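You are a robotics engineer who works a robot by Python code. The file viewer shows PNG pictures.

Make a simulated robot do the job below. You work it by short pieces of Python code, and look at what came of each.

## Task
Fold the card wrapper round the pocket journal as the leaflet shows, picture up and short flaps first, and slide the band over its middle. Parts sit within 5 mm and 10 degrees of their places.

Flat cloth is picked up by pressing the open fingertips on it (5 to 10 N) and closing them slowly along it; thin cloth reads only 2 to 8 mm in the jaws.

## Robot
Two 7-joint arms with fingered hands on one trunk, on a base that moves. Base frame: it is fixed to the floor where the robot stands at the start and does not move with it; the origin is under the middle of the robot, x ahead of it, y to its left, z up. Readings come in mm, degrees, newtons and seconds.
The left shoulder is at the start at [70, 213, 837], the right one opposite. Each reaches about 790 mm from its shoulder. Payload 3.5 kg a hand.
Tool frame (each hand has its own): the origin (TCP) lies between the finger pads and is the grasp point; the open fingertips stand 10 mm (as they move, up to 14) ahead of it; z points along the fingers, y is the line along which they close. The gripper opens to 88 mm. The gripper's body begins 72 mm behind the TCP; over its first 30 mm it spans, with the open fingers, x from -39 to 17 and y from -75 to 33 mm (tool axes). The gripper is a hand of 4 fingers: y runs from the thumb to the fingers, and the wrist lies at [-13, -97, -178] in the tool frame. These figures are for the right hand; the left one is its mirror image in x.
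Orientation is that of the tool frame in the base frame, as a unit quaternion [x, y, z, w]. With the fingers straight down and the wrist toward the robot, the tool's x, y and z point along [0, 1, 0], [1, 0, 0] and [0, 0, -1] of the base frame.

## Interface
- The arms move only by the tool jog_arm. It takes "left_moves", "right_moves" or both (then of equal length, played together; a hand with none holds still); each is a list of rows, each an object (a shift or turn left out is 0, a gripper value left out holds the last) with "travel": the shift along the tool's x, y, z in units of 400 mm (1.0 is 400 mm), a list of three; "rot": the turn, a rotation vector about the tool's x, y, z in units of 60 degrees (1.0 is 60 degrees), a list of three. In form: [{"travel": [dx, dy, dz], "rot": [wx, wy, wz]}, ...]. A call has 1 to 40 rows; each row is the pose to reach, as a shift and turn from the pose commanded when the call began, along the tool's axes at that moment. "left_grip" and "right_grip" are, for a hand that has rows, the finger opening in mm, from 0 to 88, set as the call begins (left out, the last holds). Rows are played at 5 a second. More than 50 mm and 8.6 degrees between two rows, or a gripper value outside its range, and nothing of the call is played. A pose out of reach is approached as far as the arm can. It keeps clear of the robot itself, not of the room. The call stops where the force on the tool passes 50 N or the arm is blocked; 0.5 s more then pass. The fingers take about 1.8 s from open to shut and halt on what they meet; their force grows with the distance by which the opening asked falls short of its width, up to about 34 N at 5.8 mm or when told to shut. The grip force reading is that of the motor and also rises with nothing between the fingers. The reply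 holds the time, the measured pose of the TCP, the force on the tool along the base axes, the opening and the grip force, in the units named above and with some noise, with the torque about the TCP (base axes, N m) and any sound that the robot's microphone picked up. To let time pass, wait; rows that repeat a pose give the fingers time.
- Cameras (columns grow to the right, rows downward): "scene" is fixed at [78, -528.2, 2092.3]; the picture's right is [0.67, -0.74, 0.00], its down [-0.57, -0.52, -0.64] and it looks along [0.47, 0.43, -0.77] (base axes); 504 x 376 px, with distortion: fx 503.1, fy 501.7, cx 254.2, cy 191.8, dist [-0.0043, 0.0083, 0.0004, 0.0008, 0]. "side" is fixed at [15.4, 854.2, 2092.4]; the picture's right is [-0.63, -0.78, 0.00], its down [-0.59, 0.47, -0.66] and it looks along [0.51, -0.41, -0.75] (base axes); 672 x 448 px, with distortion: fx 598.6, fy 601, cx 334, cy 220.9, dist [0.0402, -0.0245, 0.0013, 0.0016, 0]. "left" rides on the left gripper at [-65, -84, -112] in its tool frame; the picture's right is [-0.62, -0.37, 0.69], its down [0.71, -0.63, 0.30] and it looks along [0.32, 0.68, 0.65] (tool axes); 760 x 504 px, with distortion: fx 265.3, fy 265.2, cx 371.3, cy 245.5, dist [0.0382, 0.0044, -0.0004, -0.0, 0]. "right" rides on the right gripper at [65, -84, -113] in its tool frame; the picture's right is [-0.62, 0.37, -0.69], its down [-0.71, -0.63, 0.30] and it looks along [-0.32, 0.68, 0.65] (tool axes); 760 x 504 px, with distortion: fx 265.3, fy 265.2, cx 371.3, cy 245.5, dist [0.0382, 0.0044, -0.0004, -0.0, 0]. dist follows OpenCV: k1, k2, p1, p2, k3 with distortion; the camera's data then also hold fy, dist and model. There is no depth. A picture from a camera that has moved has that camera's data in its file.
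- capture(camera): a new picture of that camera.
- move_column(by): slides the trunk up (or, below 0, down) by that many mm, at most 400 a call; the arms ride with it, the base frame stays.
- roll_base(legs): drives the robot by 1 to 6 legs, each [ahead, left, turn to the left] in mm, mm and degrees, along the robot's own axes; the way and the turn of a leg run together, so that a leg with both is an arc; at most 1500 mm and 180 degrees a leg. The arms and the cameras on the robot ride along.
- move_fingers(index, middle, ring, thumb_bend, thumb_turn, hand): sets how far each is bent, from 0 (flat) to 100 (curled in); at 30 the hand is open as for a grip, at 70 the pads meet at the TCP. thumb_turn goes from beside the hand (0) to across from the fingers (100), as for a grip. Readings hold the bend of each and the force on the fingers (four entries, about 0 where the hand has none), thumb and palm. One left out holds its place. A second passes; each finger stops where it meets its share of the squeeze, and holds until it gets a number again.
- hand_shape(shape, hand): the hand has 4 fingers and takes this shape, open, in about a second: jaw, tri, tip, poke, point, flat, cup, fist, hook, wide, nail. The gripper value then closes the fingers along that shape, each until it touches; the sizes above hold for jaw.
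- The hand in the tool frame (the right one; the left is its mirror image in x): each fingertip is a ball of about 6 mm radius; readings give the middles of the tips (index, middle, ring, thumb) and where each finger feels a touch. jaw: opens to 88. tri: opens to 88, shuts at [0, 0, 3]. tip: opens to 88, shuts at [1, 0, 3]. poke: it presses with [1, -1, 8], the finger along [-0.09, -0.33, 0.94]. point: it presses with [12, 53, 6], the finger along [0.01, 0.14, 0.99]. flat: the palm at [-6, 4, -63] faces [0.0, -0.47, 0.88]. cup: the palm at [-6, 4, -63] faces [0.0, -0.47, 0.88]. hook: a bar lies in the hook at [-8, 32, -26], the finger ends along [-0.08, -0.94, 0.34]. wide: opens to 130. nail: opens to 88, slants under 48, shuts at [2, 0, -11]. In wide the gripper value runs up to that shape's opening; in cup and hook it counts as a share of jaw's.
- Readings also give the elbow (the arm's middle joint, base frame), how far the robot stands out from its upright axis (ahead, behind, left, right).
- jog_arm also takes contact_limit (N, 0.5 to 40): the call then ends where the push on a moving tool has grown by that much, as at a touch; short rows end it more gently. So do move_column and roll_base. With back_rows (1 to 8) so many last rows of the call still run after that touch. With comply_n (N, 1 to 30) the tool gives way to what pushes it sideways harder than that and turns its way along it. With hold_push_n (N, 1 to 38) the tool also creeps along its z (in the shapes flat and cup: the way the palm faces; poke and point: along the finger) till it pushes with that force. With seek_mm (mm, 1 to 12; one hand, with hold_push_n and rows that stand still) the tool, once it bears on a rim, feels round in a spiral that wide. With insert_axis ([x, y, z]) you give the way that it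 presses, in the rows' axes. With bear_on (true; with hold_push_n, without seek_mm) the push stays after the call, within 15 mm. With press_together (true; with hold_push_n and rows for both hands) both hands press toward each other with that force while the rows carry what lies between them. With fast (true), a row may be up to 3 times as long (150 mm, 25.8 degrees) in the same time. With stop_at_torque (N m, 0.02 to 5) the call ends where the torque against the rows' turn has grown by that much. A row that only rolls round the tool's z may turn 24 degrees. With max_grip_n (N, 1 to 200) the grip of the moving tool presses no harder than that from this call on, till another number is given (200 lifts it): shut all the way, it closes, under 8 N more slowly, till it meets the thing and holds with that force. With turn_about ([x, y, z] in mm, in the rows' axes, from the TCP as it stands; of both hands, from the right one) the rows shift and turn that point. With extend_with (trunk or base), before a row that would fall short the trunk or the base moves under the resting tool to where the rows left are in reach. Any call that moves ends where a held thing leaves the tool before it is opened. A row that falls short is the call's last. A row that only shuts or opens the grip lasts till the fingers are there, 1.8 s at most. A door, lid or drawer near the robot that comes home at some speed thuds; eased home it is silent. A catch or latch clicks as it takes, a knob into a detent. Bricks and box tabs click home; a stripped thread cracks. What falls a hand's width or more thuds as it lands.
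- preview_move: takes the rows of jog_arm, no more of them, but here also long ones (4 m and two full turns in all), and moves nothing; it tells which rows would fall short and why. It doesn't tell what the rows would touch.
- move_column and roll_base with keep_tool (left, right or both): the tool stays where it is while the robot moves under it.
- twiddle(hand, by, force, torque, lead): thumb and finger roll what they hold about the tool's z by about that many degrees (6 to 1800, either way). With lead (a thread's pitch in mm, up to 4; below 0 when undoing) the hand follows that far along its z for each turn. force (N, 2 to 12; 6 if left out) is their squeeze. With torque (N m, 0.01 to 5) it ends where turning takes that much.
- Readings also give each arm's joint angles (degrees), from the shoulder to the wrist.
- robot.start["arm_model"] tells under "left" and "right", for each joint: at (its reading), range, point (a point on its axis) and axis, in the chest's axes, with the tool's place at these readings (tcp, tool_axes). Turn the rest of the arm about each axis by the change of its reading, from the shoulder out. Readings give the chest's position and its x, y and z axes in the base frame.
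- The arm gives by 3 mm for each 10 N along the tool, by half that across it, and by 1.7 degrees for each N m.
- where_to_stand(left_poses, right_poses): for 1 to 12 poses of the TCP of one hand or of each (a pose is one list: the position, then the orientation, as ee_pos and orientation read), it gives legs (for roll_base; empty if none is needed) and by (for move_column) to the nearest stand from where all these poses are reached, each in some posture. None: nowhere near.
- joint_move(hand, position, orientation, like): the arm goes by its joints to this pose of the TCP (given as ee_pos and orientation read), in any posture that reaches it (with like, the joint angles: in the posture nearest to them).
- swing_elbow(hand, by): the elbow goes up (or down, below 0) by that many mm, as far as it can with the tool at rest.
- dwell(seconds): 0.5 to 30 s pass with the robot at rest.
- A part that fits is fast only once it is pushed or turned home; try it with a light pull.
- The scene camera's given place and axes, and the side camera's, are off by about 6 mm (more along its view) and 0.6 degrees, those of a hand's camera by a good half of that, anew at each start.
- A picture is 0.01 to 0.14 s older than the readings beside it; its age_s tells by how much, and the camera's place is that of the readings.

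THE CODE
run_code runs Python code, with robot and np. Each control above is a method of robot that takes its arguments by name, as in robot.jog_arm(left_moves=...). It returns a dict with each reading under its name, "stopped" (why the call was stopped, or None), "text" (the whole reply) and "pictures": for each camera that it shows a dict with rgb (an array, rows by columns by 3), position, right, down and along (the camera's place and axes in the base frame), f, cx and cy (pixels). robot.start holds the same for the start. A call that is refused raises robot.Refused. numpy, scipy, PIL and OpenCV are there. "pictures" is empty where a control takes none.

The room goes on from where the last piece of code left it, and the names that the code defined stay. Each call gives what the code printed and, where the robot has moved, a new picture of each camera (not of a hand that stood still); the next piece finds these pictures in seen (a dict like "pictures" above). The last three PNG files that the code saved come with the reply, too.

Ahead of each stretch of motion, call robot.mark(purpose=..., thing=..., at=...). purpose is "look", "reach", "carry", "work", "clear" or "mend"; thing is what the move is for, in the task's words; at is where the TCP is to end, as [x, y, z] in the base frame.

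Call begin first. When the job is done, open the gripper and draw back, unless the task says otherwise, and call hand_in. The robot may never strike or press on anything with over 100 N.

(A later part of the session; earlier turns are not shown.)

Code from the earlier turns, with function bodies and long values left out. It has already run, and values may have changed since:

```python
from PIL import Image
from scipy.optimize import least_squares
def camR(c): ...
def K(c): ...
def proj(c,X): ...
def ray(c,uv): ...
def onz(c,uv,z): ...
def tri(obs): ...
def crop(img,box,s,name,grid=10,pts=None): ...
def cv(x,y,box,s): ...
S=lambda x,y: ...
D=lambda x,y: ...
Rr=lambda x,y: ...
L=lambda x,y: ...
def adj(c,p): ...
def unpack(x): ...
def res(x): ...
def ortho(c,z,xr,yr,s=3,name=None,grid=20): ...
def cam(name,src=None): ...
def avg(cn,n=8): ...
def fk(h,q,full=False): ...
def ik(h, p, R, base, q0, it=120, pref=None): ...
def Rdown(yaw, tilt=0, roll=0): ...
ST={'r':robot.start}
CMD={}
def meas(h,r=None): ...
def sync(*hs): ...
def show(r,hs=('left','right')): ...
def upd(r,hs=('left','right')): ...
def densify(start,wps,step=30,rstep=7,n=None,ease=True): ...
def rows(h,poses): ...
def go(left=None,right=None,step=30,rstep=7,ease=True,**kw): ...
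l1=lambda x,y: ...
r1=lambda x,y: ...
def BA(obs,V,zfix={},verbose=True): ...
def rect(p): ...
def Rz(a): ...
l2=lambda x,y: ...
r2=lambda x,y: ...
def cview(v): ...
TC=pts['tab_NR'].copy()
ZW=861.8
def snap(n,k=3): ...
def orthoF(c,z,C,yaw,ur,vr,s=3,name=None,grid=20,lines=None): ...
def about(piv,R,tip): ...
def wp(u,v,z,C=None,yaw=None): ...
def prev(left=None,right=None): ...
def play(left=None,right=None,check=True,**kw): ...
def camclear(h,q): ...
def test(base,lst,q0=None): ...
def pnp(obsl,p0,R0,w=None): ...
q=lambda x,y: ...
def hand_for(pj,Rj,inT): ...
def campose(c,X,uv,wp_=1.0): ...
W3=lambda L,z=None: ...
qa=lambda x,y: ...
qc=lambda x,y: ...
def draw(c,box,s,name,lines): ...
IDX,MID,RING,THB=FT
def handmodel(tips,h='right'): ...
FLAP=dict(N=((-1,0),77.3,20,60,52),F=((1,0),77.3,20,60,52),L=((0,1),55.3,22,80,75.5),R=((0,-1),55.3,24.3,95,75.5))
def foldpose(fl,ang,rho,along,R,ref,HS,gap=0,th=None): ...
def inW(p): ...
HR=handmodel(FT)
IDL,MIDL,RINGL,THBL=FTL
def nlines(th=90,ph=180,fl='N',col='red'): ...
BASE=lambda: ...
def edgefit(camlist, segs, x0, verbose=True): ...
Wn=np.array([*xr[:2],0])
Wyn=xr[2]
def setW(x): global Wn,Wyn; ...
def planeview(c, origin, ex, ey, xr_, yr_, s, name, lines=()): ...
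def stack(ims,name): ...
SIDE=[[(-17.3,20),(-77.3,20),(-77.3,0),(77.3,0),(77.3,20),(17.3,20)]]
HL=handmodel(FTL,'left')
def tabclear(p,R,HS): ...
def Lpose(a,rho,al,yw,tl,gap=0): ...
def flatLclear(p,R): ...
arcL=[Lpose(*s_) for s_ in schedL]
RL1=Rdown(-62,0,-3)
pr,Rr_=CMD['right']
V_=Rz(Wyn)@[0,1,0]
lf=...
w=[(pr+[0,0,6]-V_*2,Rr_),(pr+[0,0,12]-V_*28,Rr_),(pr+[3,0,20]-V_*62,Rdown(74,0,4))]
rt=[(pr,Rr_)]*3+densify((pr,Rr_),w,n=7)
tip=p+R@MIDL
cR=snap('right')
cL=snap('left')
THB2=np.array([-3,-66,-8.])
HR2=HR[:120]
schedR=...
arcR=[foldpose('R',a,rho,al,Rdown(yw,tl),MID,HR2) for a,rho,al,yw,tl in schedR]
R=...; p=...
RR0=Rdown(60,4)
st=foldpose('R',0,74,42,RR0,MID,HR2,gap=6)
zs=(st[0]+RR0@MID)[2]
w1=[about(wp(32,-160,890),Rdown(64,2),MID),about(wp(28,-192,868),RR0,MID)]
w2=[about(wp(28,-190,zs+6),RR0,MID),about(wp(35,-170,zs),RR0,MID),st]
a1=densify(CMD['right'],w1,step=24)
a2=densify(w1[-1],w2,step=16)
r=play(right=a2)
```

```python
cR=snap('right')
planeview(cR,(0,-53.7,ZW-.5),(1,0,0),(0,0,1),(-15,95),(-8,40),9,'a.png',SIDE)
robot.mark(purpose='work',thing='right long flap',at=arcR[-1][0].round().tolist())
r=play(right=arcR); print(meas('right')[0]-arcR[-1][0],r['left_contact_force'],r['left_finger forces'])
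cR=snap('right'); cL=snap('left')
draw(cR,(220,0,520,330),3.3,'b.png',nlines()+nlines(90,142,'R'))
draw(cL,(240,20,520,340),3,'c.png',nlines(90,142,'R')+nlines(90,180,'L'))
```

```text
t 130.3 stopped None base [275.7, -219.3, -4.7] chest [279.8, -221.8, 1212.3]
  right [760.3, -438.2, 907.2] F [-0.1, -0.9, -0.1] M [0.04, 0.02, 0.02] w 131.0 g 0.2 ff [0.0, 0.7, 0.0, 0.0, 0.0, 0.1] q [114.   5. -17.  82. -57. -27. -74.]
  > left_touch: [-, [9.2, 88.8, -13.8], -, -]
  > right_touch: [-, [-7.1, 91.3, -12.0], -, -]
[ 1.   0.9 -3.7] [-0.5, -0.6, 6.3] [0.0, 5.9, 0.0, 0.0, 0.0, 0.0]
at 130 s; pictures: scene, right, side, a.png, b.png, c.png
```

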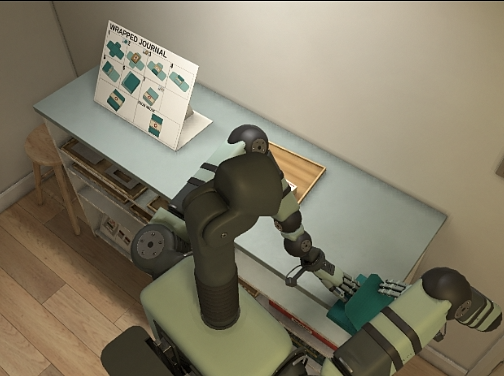

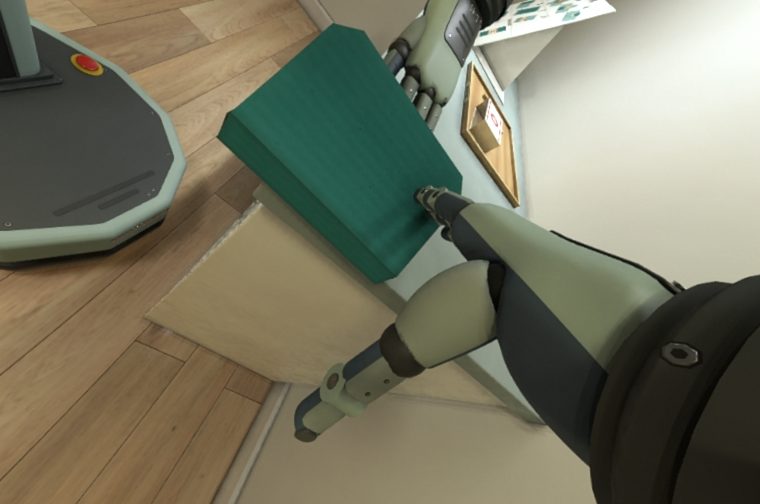

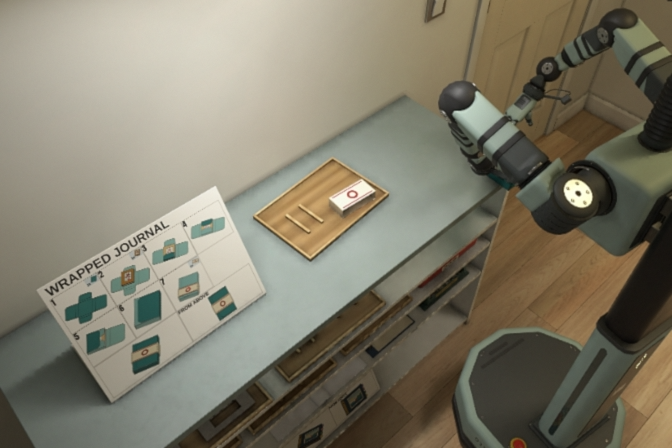

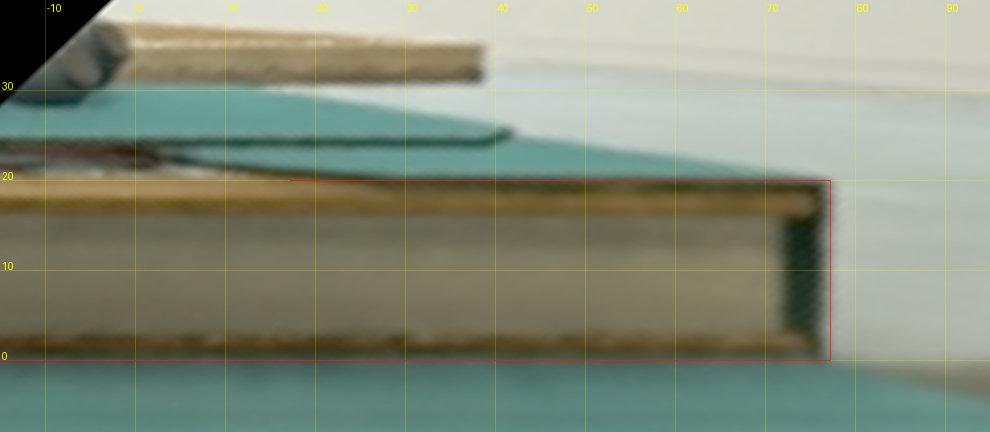

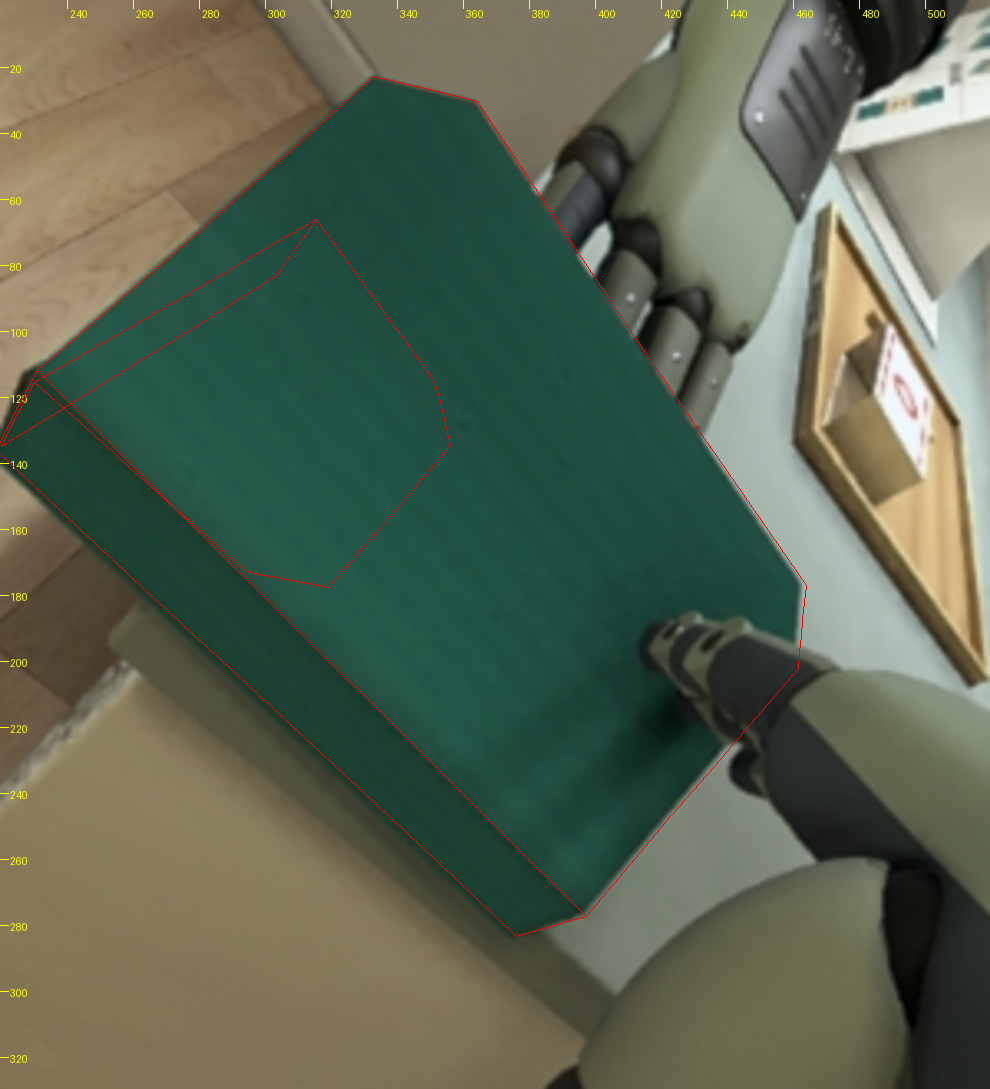

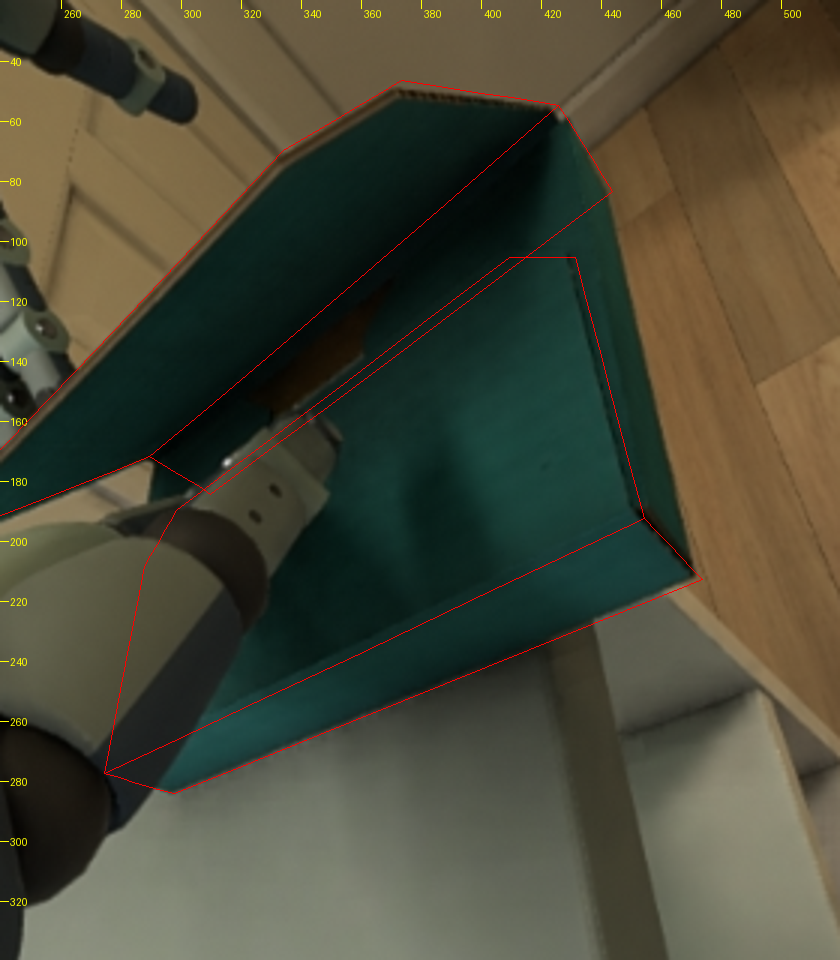

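```python
pl,Rl=CMD['left']; RR1=Rdown(88,0,0)
rt=[arcR[-1]]*3+[foldpose('R',a,rho,al,RR1,MID,HR2) for a,rho,al in((146,58,60),(151,58.5,60.5),(156,59,61),(161,59.5,61.5),(166,60,62),(170,60.5,62),(174,61,62))]
lf=[(pl+V_*dv+[0,0,dz],Rl) for dv,dz in((2,4),(9,9),(20,13),(36,19))]
lf+=densify(lf[-1],[(pl+[20,110,45],Rdown(-72)),(pl+[55,170,68],Rdown(-80))],n=6,ease=False)
robot.mark(purpose='work',thing='right long flap',at=rt[-1][0].round().tolist())
r=play(left=lf,right=rt)
p,R=CMD['right']; tip=p+R@MID; print(inW(tip))
r=play(right=[about(np.r_[tip[:2],z],RR1,MID) for z in (896,893.5,891.5,889.5,888,886.5,885.3,884.2,883.2,882.2,881.4)],contact_limit=8); p,R=meas('right'); print([inW(p+R@np.array(t)) for t in r['right_fingertips']])
cR=snap('right'); cL=snap('left')
draw(cR,(200,0,520,330),3.3,'b.png',nlines()+nlines(90,181,'R'))
draw(cL,(300,0,600,260),3.5,'c.png',nlines(90,181,'R')+nlines(90,180,'L'))
```

```text
t 132.8 stopped None base [275.7, -219.4, -4.7] chest [278.9, -221.4, 1213.3]
  left [745.0, -76.2, 940.4] F [0.6, 0.6, -0.1] M [0.02, 0.0, -0.01] w 0.1 g 0.0 ff [0.1, 0.0, 0.0, 0.1, 0.0, 0.1] q [130.  30.   7. 109. -12. -21. -89.]
  right [764.6, -421.5, 884.6] F [-0.1, -1.1, 6.7] M [0.61, -0.07, 0.0] w 131.2 g 2.6 ff [0.1, 6.3, 0.0, 0.1, 0.1, 0.1] q [108.   5. -14.  77. -56. -27. -74.]
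  > right_touch: [-, [-8.2, 94.6, -17.2], -, -]
[ 62.    4.7 898.7]
t 134.2 stopped stopped in row 5 (right hand): the force on the tool changed by as much as was asked; the commanded pose now lies on the row's line, as far along as the tool got base [275.7, -219.3, -4.7] chest [278.9, -221.3, 1213.2]
  right [767.2, -419.0, 881.2] F [-0.2, -1.3, 3.9] M [0.49, -0.01, 0.01] w 130.6 g 2.8 ff [0.0, 4.9, 0.0, 0.0, 0.0, 0.0] q [107.   6. -13.  76. -57. -27. -74.]
  > right_touch: [-, [-8.3, 93.4, -16.2], -, -]
[array([ 44.6,  -2.8, 904.4]), array([ 64. ,   7.8, 905.7]), array([ 81.7,  -2.8, 904.1]), array([  46.9, -146.8,  884.3])]
at 134 s; pictures: scene, right, left, side, b.png, c.png
```

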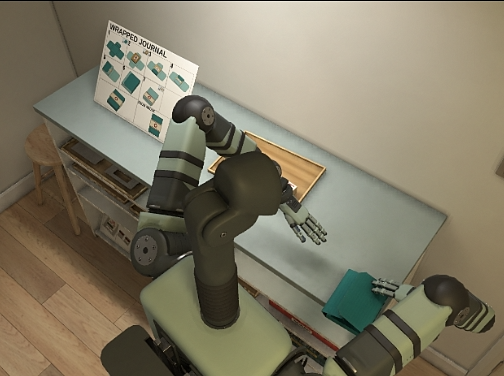

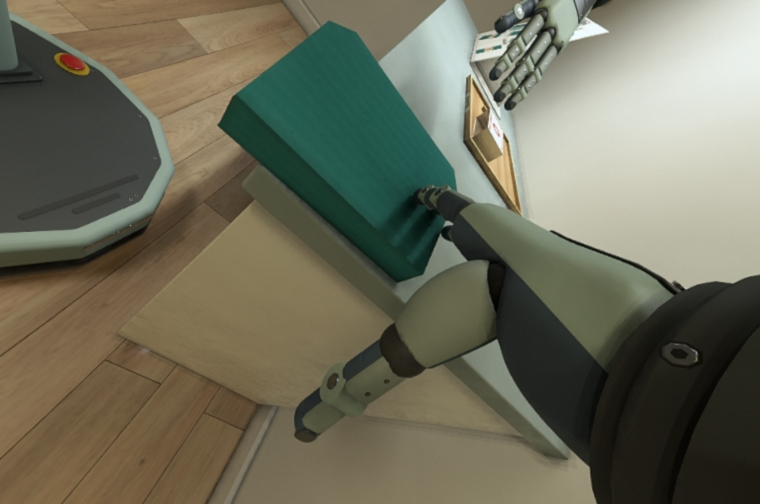

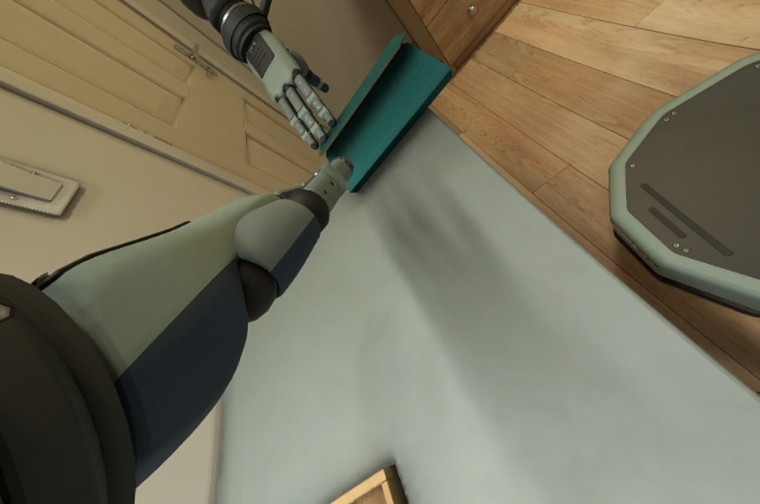

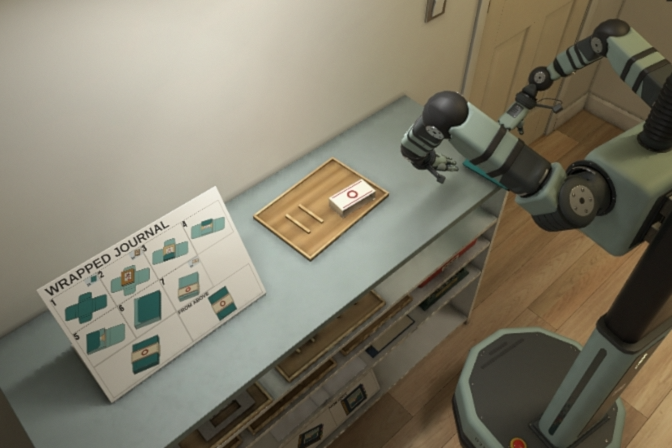

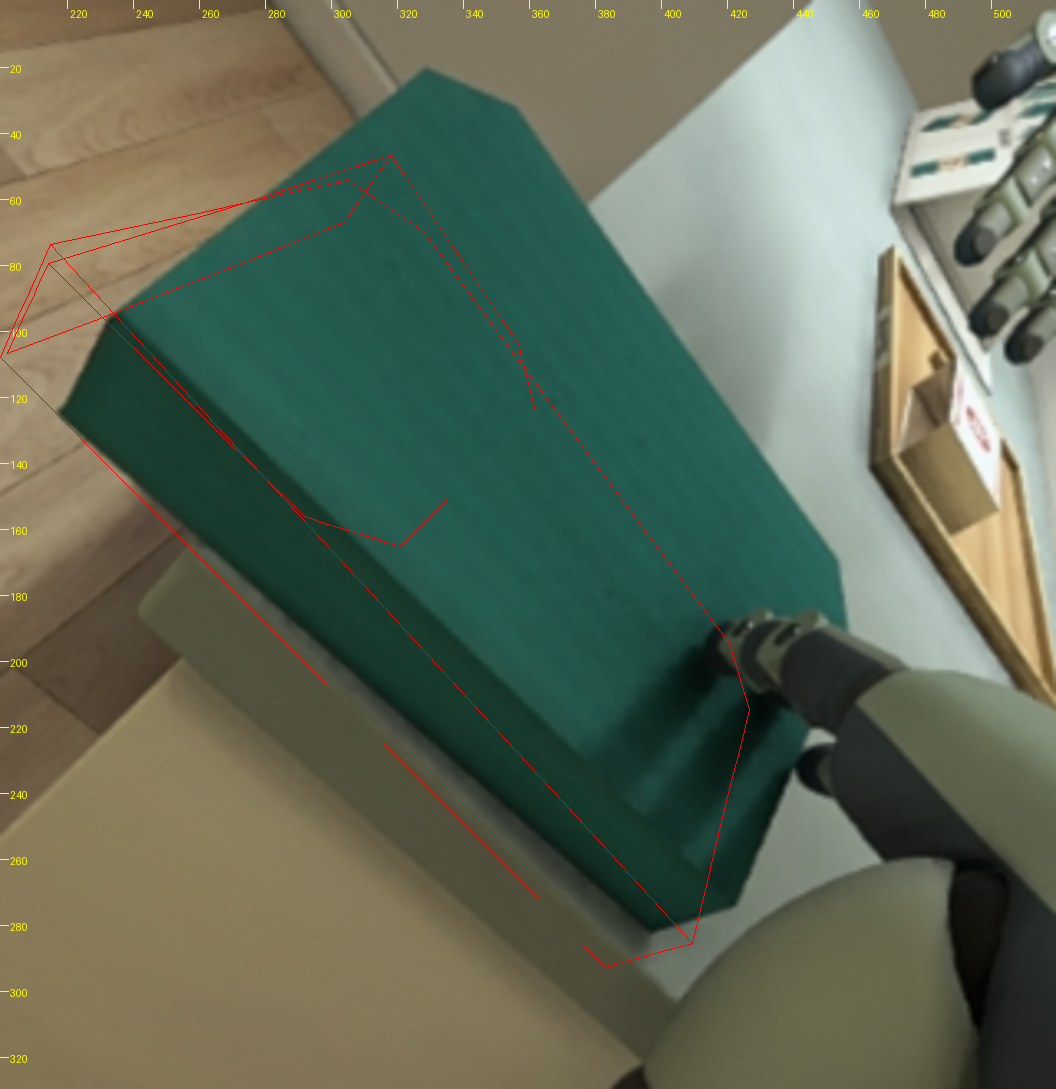

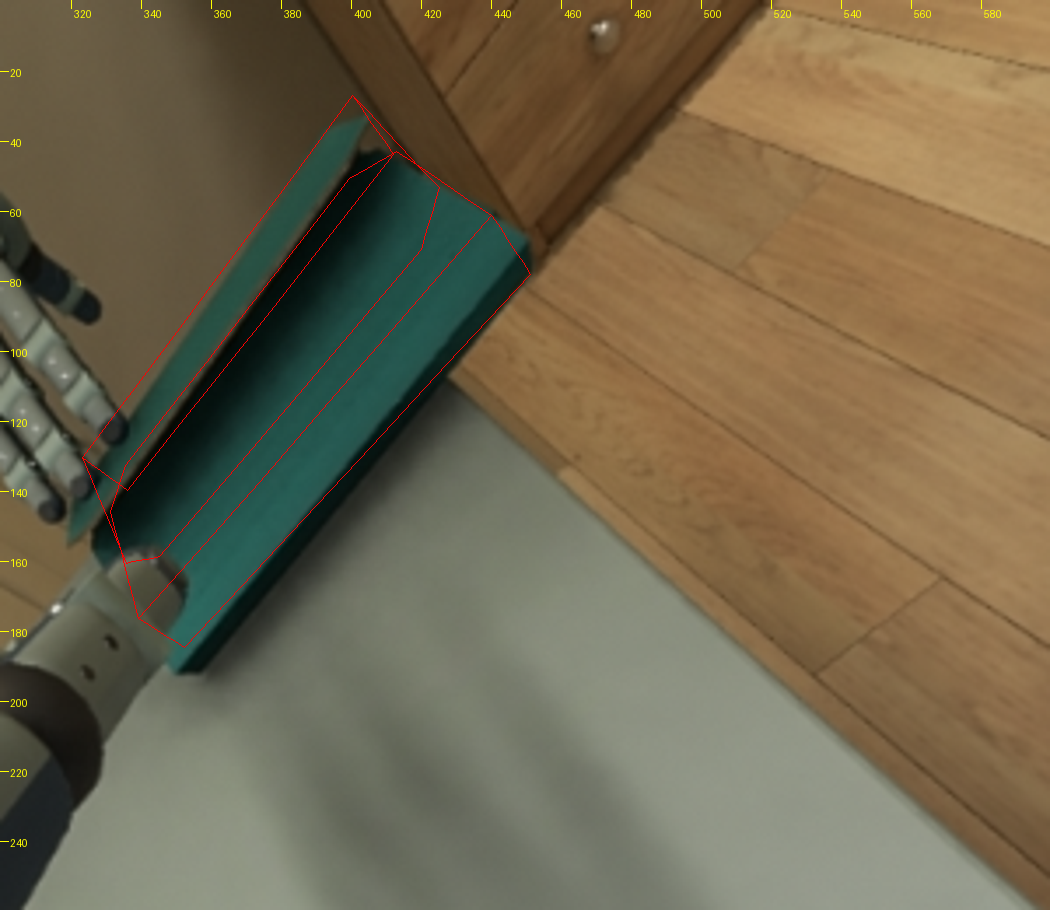

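```python
import inspect
cL=snap('left'); cR=snap('right'); cS=snap('scene'); cD=snap('side')
Image.fromarray(cL['rgb']).resize((1520,1008),Image.LANCZOS).save('a.png')
Image.fromarray(cR['rgb']).resize((1520,1008),Image.LANCZOS).save('b.png')
print(proj(cS,[wp(0,0,880)]),proj(cD,[wp(0,0,880)]))
u,v=proj(cS,[wp(0,0,880)])[0]; u2,v2=proj(cD,[wp(0,0,880)])[0]
i1=Image.fromarray(cS['rgb']).crop((int(u-70),int(v-50),int(u+70),int(v+50))).resize((980,700),Image.LANCZOS)
i2=Image.fromarray(cD['rgb']).crop((int(u2-70),int(v2-50),int(u2+70),int(v2+50))).resize((980,700),Image.LANCZOS)
stack([i1,i2],'c.png')
```

```text
[[361.2 305.7]] [[501.4 162.5]]
at 134 s; pictures: a.png, b.png, c.png
```

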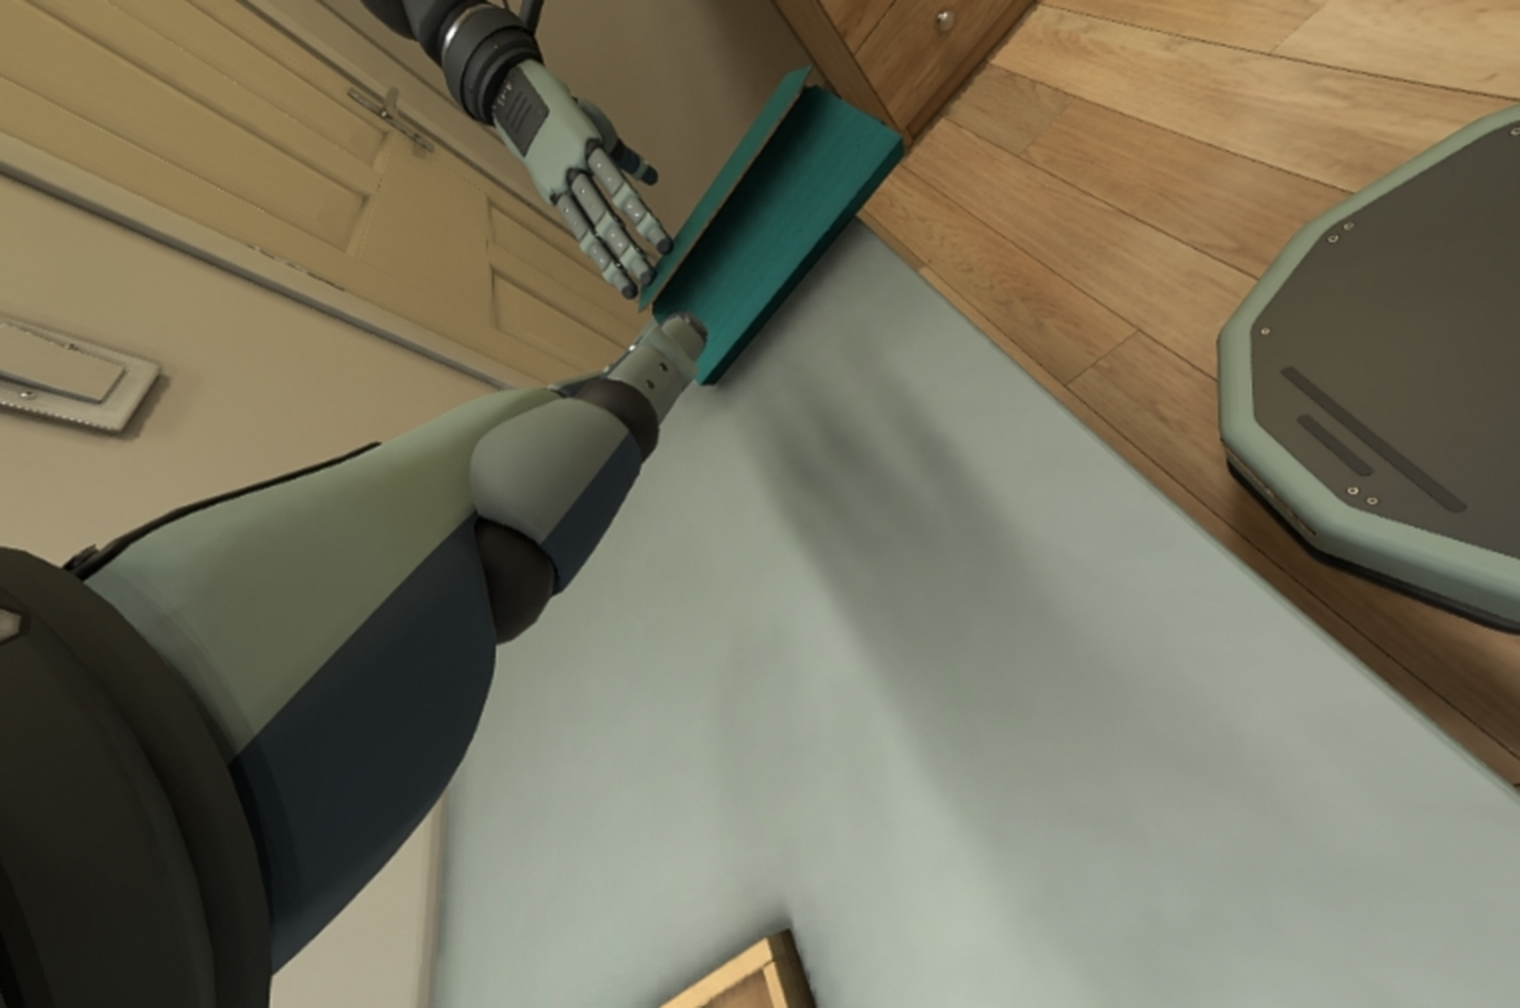

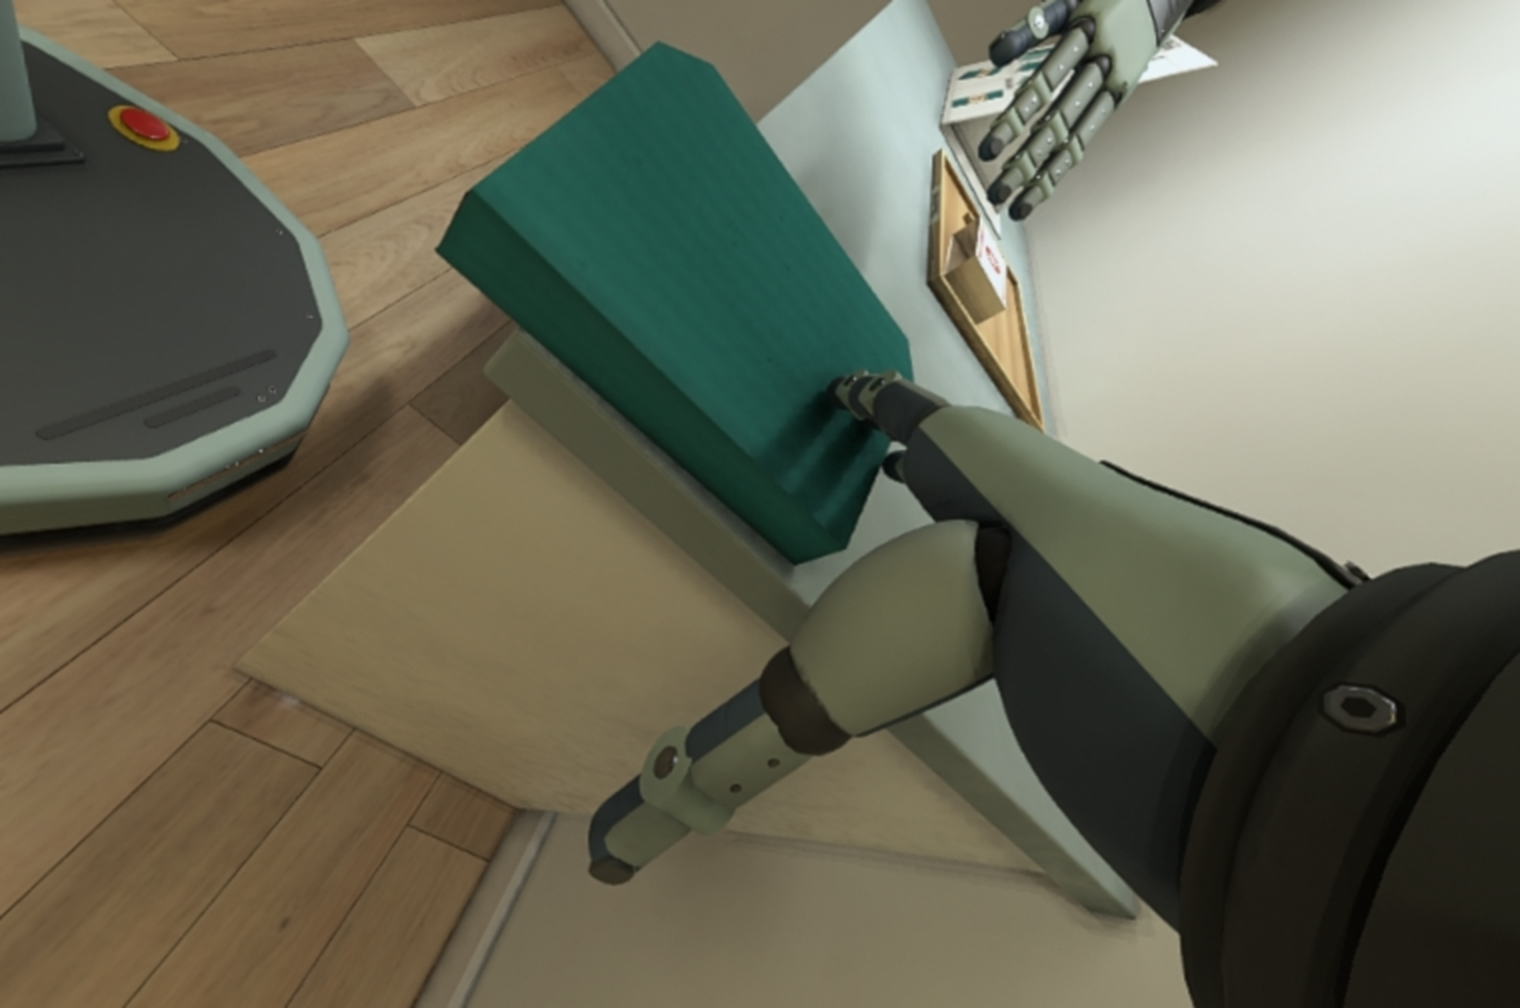

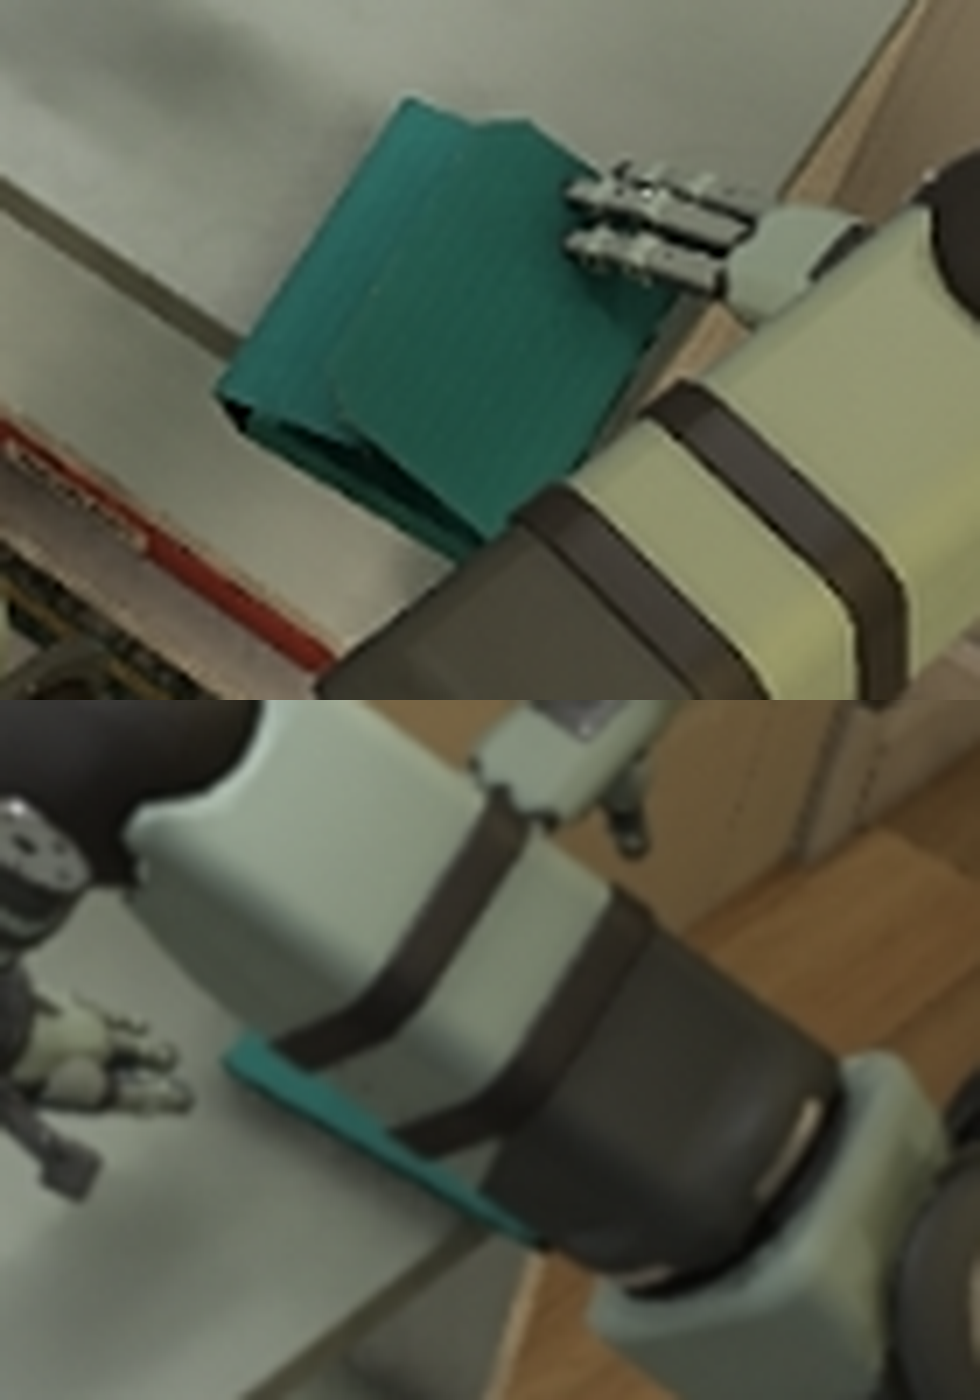

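```python
def gam(im,g=.6): return (255*(im/255.)**g).astype('u1')
crop(gam(cL['rgb']),(290,20,470,210),6,'a.png',10)
crop(gam(cR['rgb']),(200,10,480,300),4,'b.png',10)
crop(gam(cS['rgb']),(310,260,400,345),12,'c.png',10)
print(FLAP, cL['position'], cR['position'])
```

```text
{'N': ((-1, 0), 77.3, 20, 60, 52), 'F': ((1, 0), 77.3, 20, 60, 52), 'L': ((0, 1), 55.3, 22, 80, 75.5), 'R': ((0, -1), 55.3, 24.3, 95, 75.5)} [ 671.1  -11.3 1049.6] [ 694.7 -506.9  990.8]
at 134 s; pictures: a.png, b.png, c.png
```

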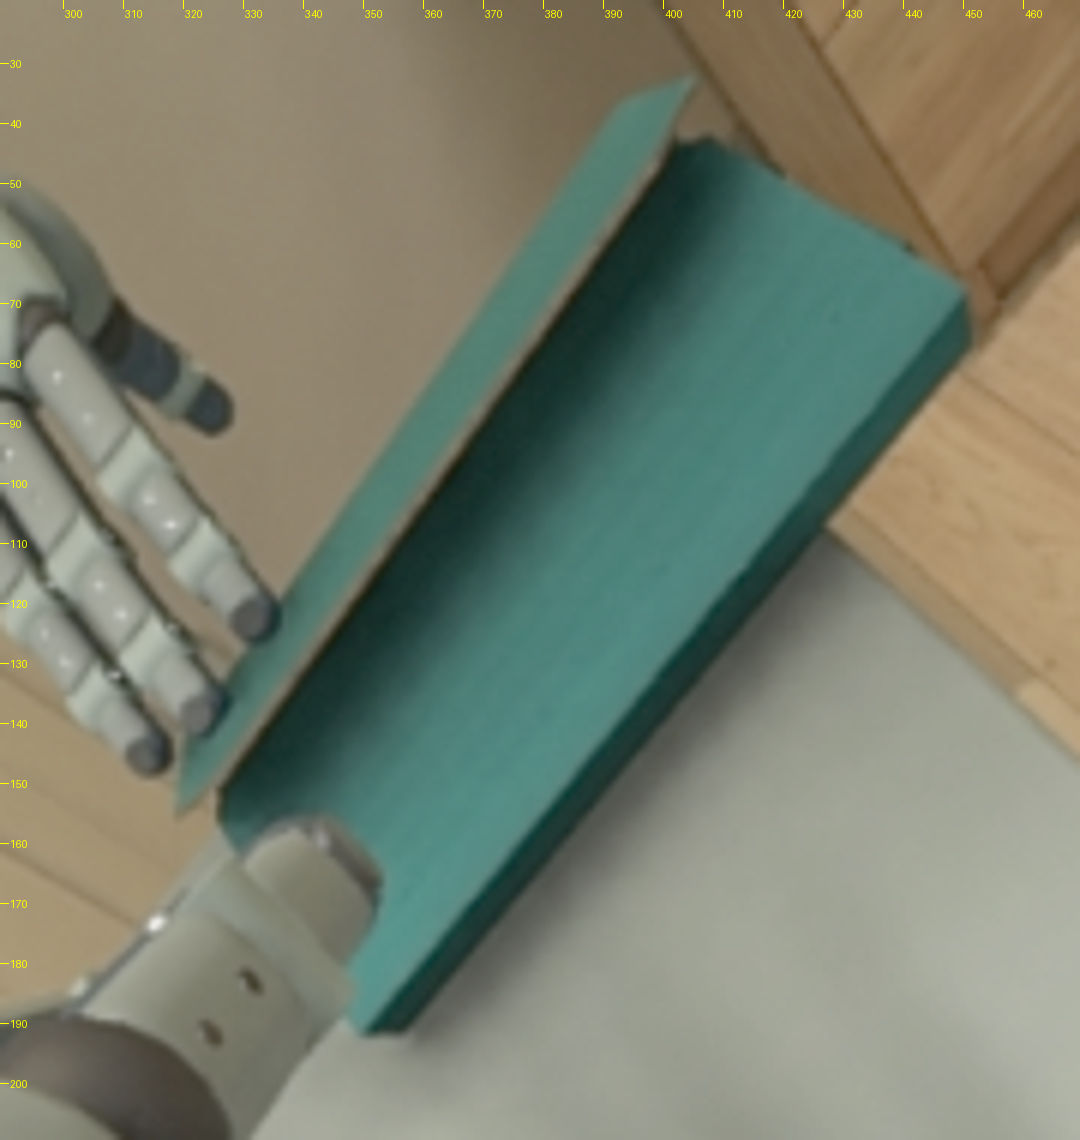

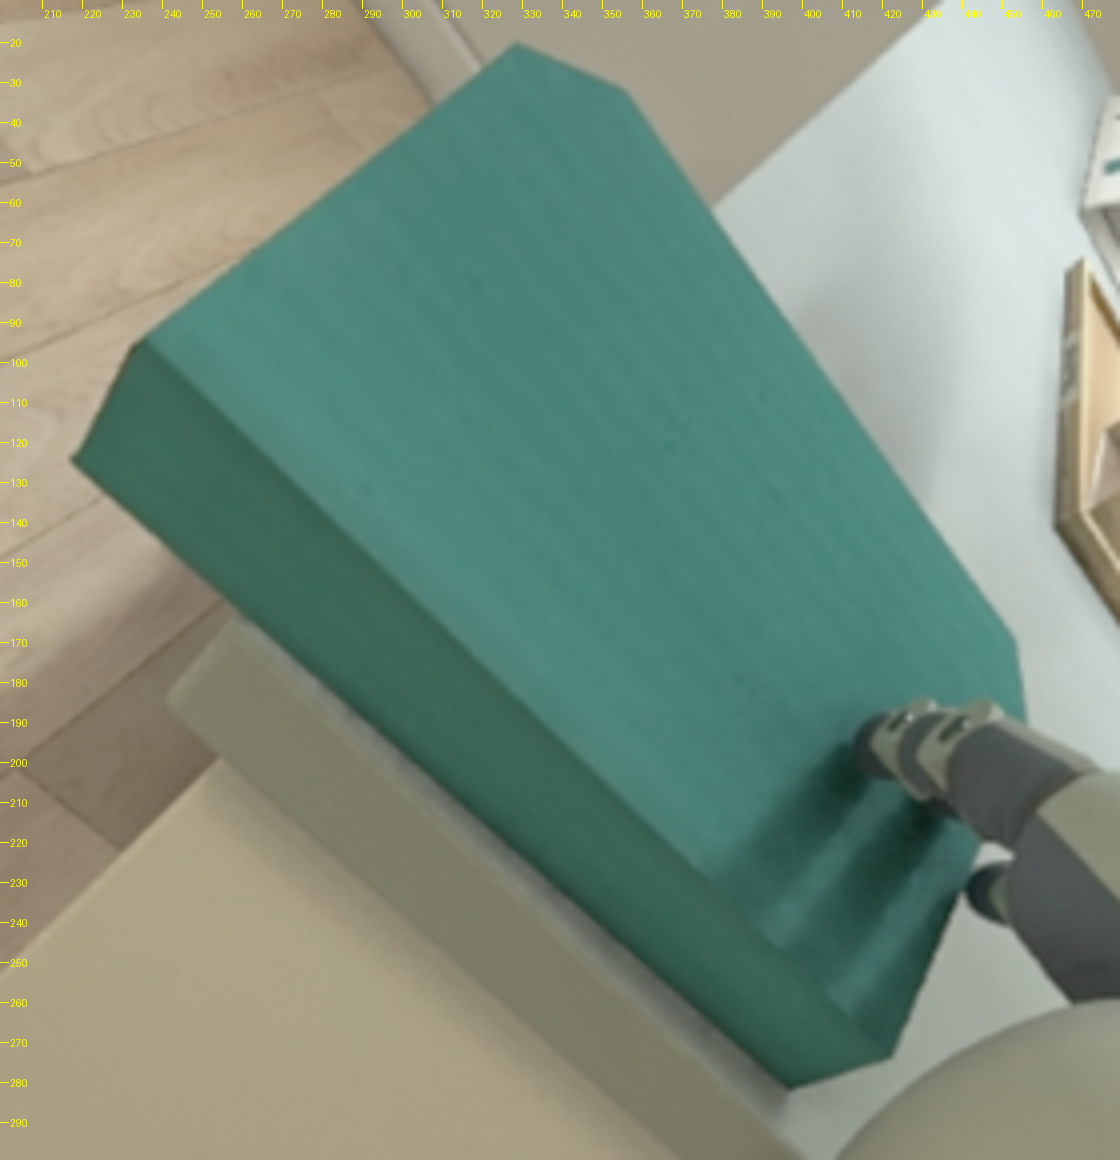

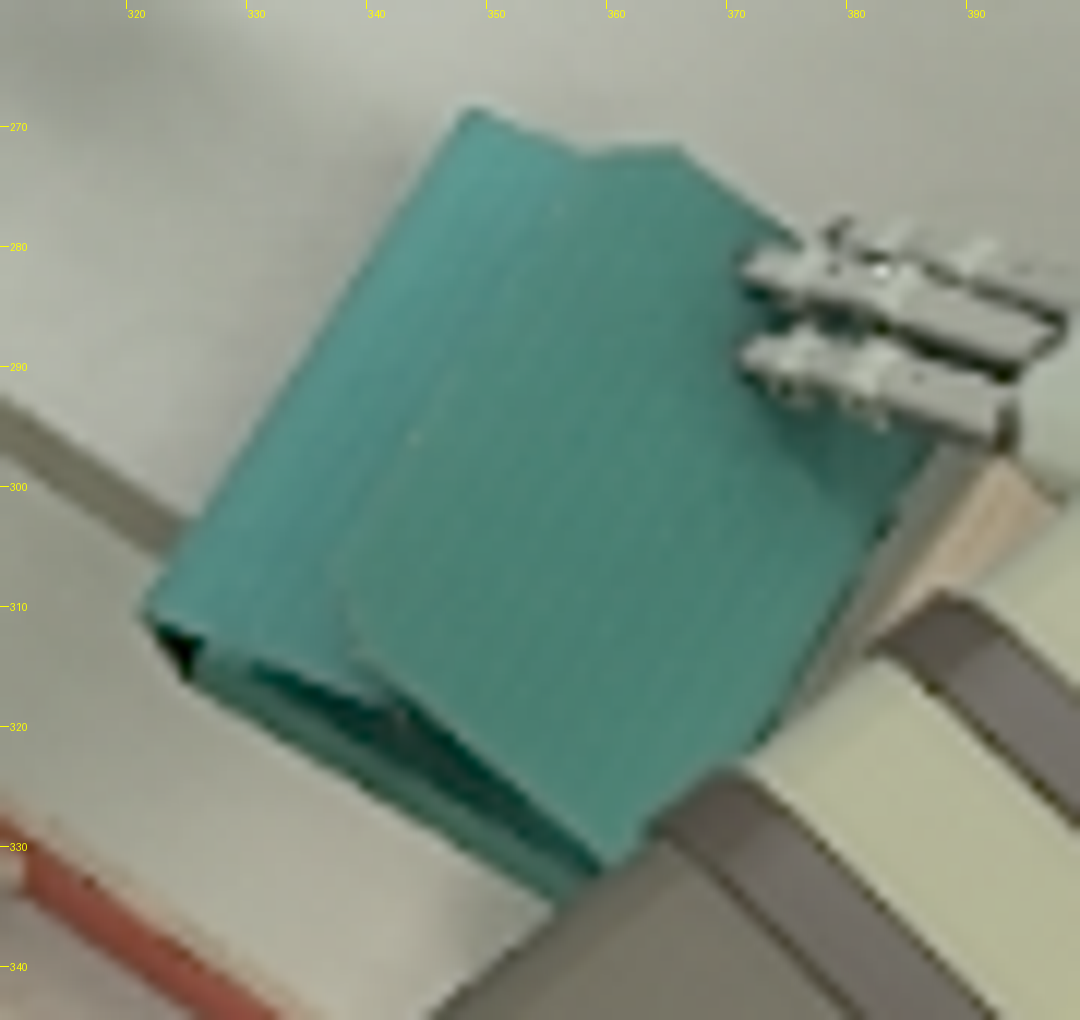

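```python
def fpts(fl,th,ph):
    (ou,ov),d,h,l,hw=FLAP[fl]; o=np.array([ou,ov,0.]); a=np.array([abs(ov),abs(ou),0.]); z=np.array([0,0,1.])
    w0=53.7 if fl in 'NF' else 77.2; w1=50 if fl in 'NF' else 74.1
    H1=o*d+z*(ZW-.5); P2=H1+h*(np.cos(np.radians(th))*o+np.sin(np.radians(th))*z); e=np.cos(np.radians(ph))*o+np.sin(np.radians(ph))*z
    D={}
    for s,n in((1,'f'),(-1,'n')):
        D['b'+n]=H1+a*w0*s; D['t'+n]=P2+a*w0*s; D['c'+n]=P2+e*(l-14)+a*w1*s; D['e'+n]=P2+e*l+a*(w1-14)*s
    return D
def fitpack(obs,x0,fix=None):
    def f(x):
        out=[]
        for c,fl,k,uv in obs:
            th,ph=(x[3],x[4]) if fl=='L' else (x[5],x[6])
            X=Rz(x[2])@fpts(fl,th,ph)[k]+[x[0],x[1],0]
            out+=list(proj(c,X)[0]-uv)
        return np.r_[out,(x-np.array(x0))*0.01]
    s=least_squares(f,x0,loss='soft_l1'); print(s.x.round(1)); print(np.round(s.fun[:-7].reshape(-1,2),1).tolist()); return s.x
bl=(290,20);br=(200,10);bs=(310,260)
obs=[(cL,'L','tn',cv(965,290,bl,6)),(cL,'L','bn',cv(972,338,bl,6)),(cL,'L','tf',cv(362,1035,bl,6)),(cL,'L','bf',cv(402,1034,bl,6)),(cL,'L','cn',cv(712,138,bl,6)),
(cL,'R','cn',cv(695,77,bl,6)),(cL,'R','tn',cv(620,100,bl,6)),(cL,'R','cf',cv(178,815,bl,6)),
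(cR,'R','bn',cv(72,460,br,4)),(cR,'R','tn',cv(140,342,br,4)),(cR,'R','bf',cv(790,1090,br,4)),(cR,'R','tf',cv(892,1057,br,4)),(cR,'R','cn',cv(517,42,br,4)),(cR,'R','en',cv(627,92,br,4)),(cR,'R','ef',cv(1016,642,br,4)),
(cS,'L','tf',cv(472,105,bs,12)),(cS,'L','tn',cv(140,610,bs,12)),(cS,'R','cf',cv(677,146,bs,12)),(cS,'R','en',cv(335,565,bs,12)),(cS,'R','cn',cv(350,645,bs,12))]
x=fitpack(obs,[715,-326,0,70,160,90,160])
xj=x.copy(); Wold=(Wn.copy(),Wyn); setW(x[:3])
Ls=nlines(x[3],x[4],'L','red')+nlines(x[5],x[6],'R','yellow')+nlines(90,180,'N','white')
draw(cL,(290,20,470,210),6,'a.png',Ls); draw(cR,(200,10,480,300),4,'b.png',Ls); draw(cS,(310,260,400,345),12,'c.png',Ls)
print({k:v.round(1) for k,v in fpts('L',x[3],x[4]).items()});print({k:v.round(1) for k,v in fpts('R',x[5],x[6]).items()})
p,R=meas('right'); print([inW(p+R@np.array(t)).round(1) for t in ST['r']['right_fingertips']], inW(TC))
```

```text
[ 718.7 -327.7    7.1   51.   165.6   91.1  161.1]
[[1.7, -1.2], [1.2, 0.1], [0.4, -0.4], [0.6, -0.5], [1.3, -0.6], [1.3, -1.7], [1.3, -0.4], [-0.0, -0.1], [0.7, 0.9], [1.4, -0.7], [0.2, 0.5], [-0.1, 0.7], [0.3, 1.2], [0.3, 0.4], [0.7, 0.3], [0.7, 0.6], [0.3, 0.9], [0.7, 0.4], [0.7, -0.0], [1.2, 1.0]]
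{'bf': array([ 77.2,  55.3, 861.3]), 'tf': array([ 77.2,  69.1, 878.4]), 'cf': array([ 74.1,   5.2, 894.8]), 'ef': array([ 60.1,  -8.3, 898.3]), 'bn': array([-77.2,  55.3, 861.3]), 'tn': array([-77.2,  69.1, 878.4]), 'cn': array([-74.1,   5.2, 894.8]), 'en': array([-60.1,  -8.3, 898.3])}
{'bf': array([ 77.2, -55.3, 861.3]), 'tf': array([ 77.2, -54.9, 885.6]), 'cf': array([ 74.1,  21.8, 911.9]), 'ef': array([ 60.1,  35. , 916.4]), 'bn': array([-77.2, -55.3, 861.3]), 'tn': array([-77.2, -54.9, 885.6]), 'cn': array([-74.1,  21.8, 911.9]), 'en': array([-60.1,  35. , 916.4])}
[array([ 39.3, -16.4, 904.4]), array([ 59.7,  -8.1, 905.7]), array([ 76.1, -20.7, 904.1]), array([  25. , -159.7,  884.3])] [-49.6 -53.2 861.7]
at 134 s; pictures: a.png, b.png, c.png
```

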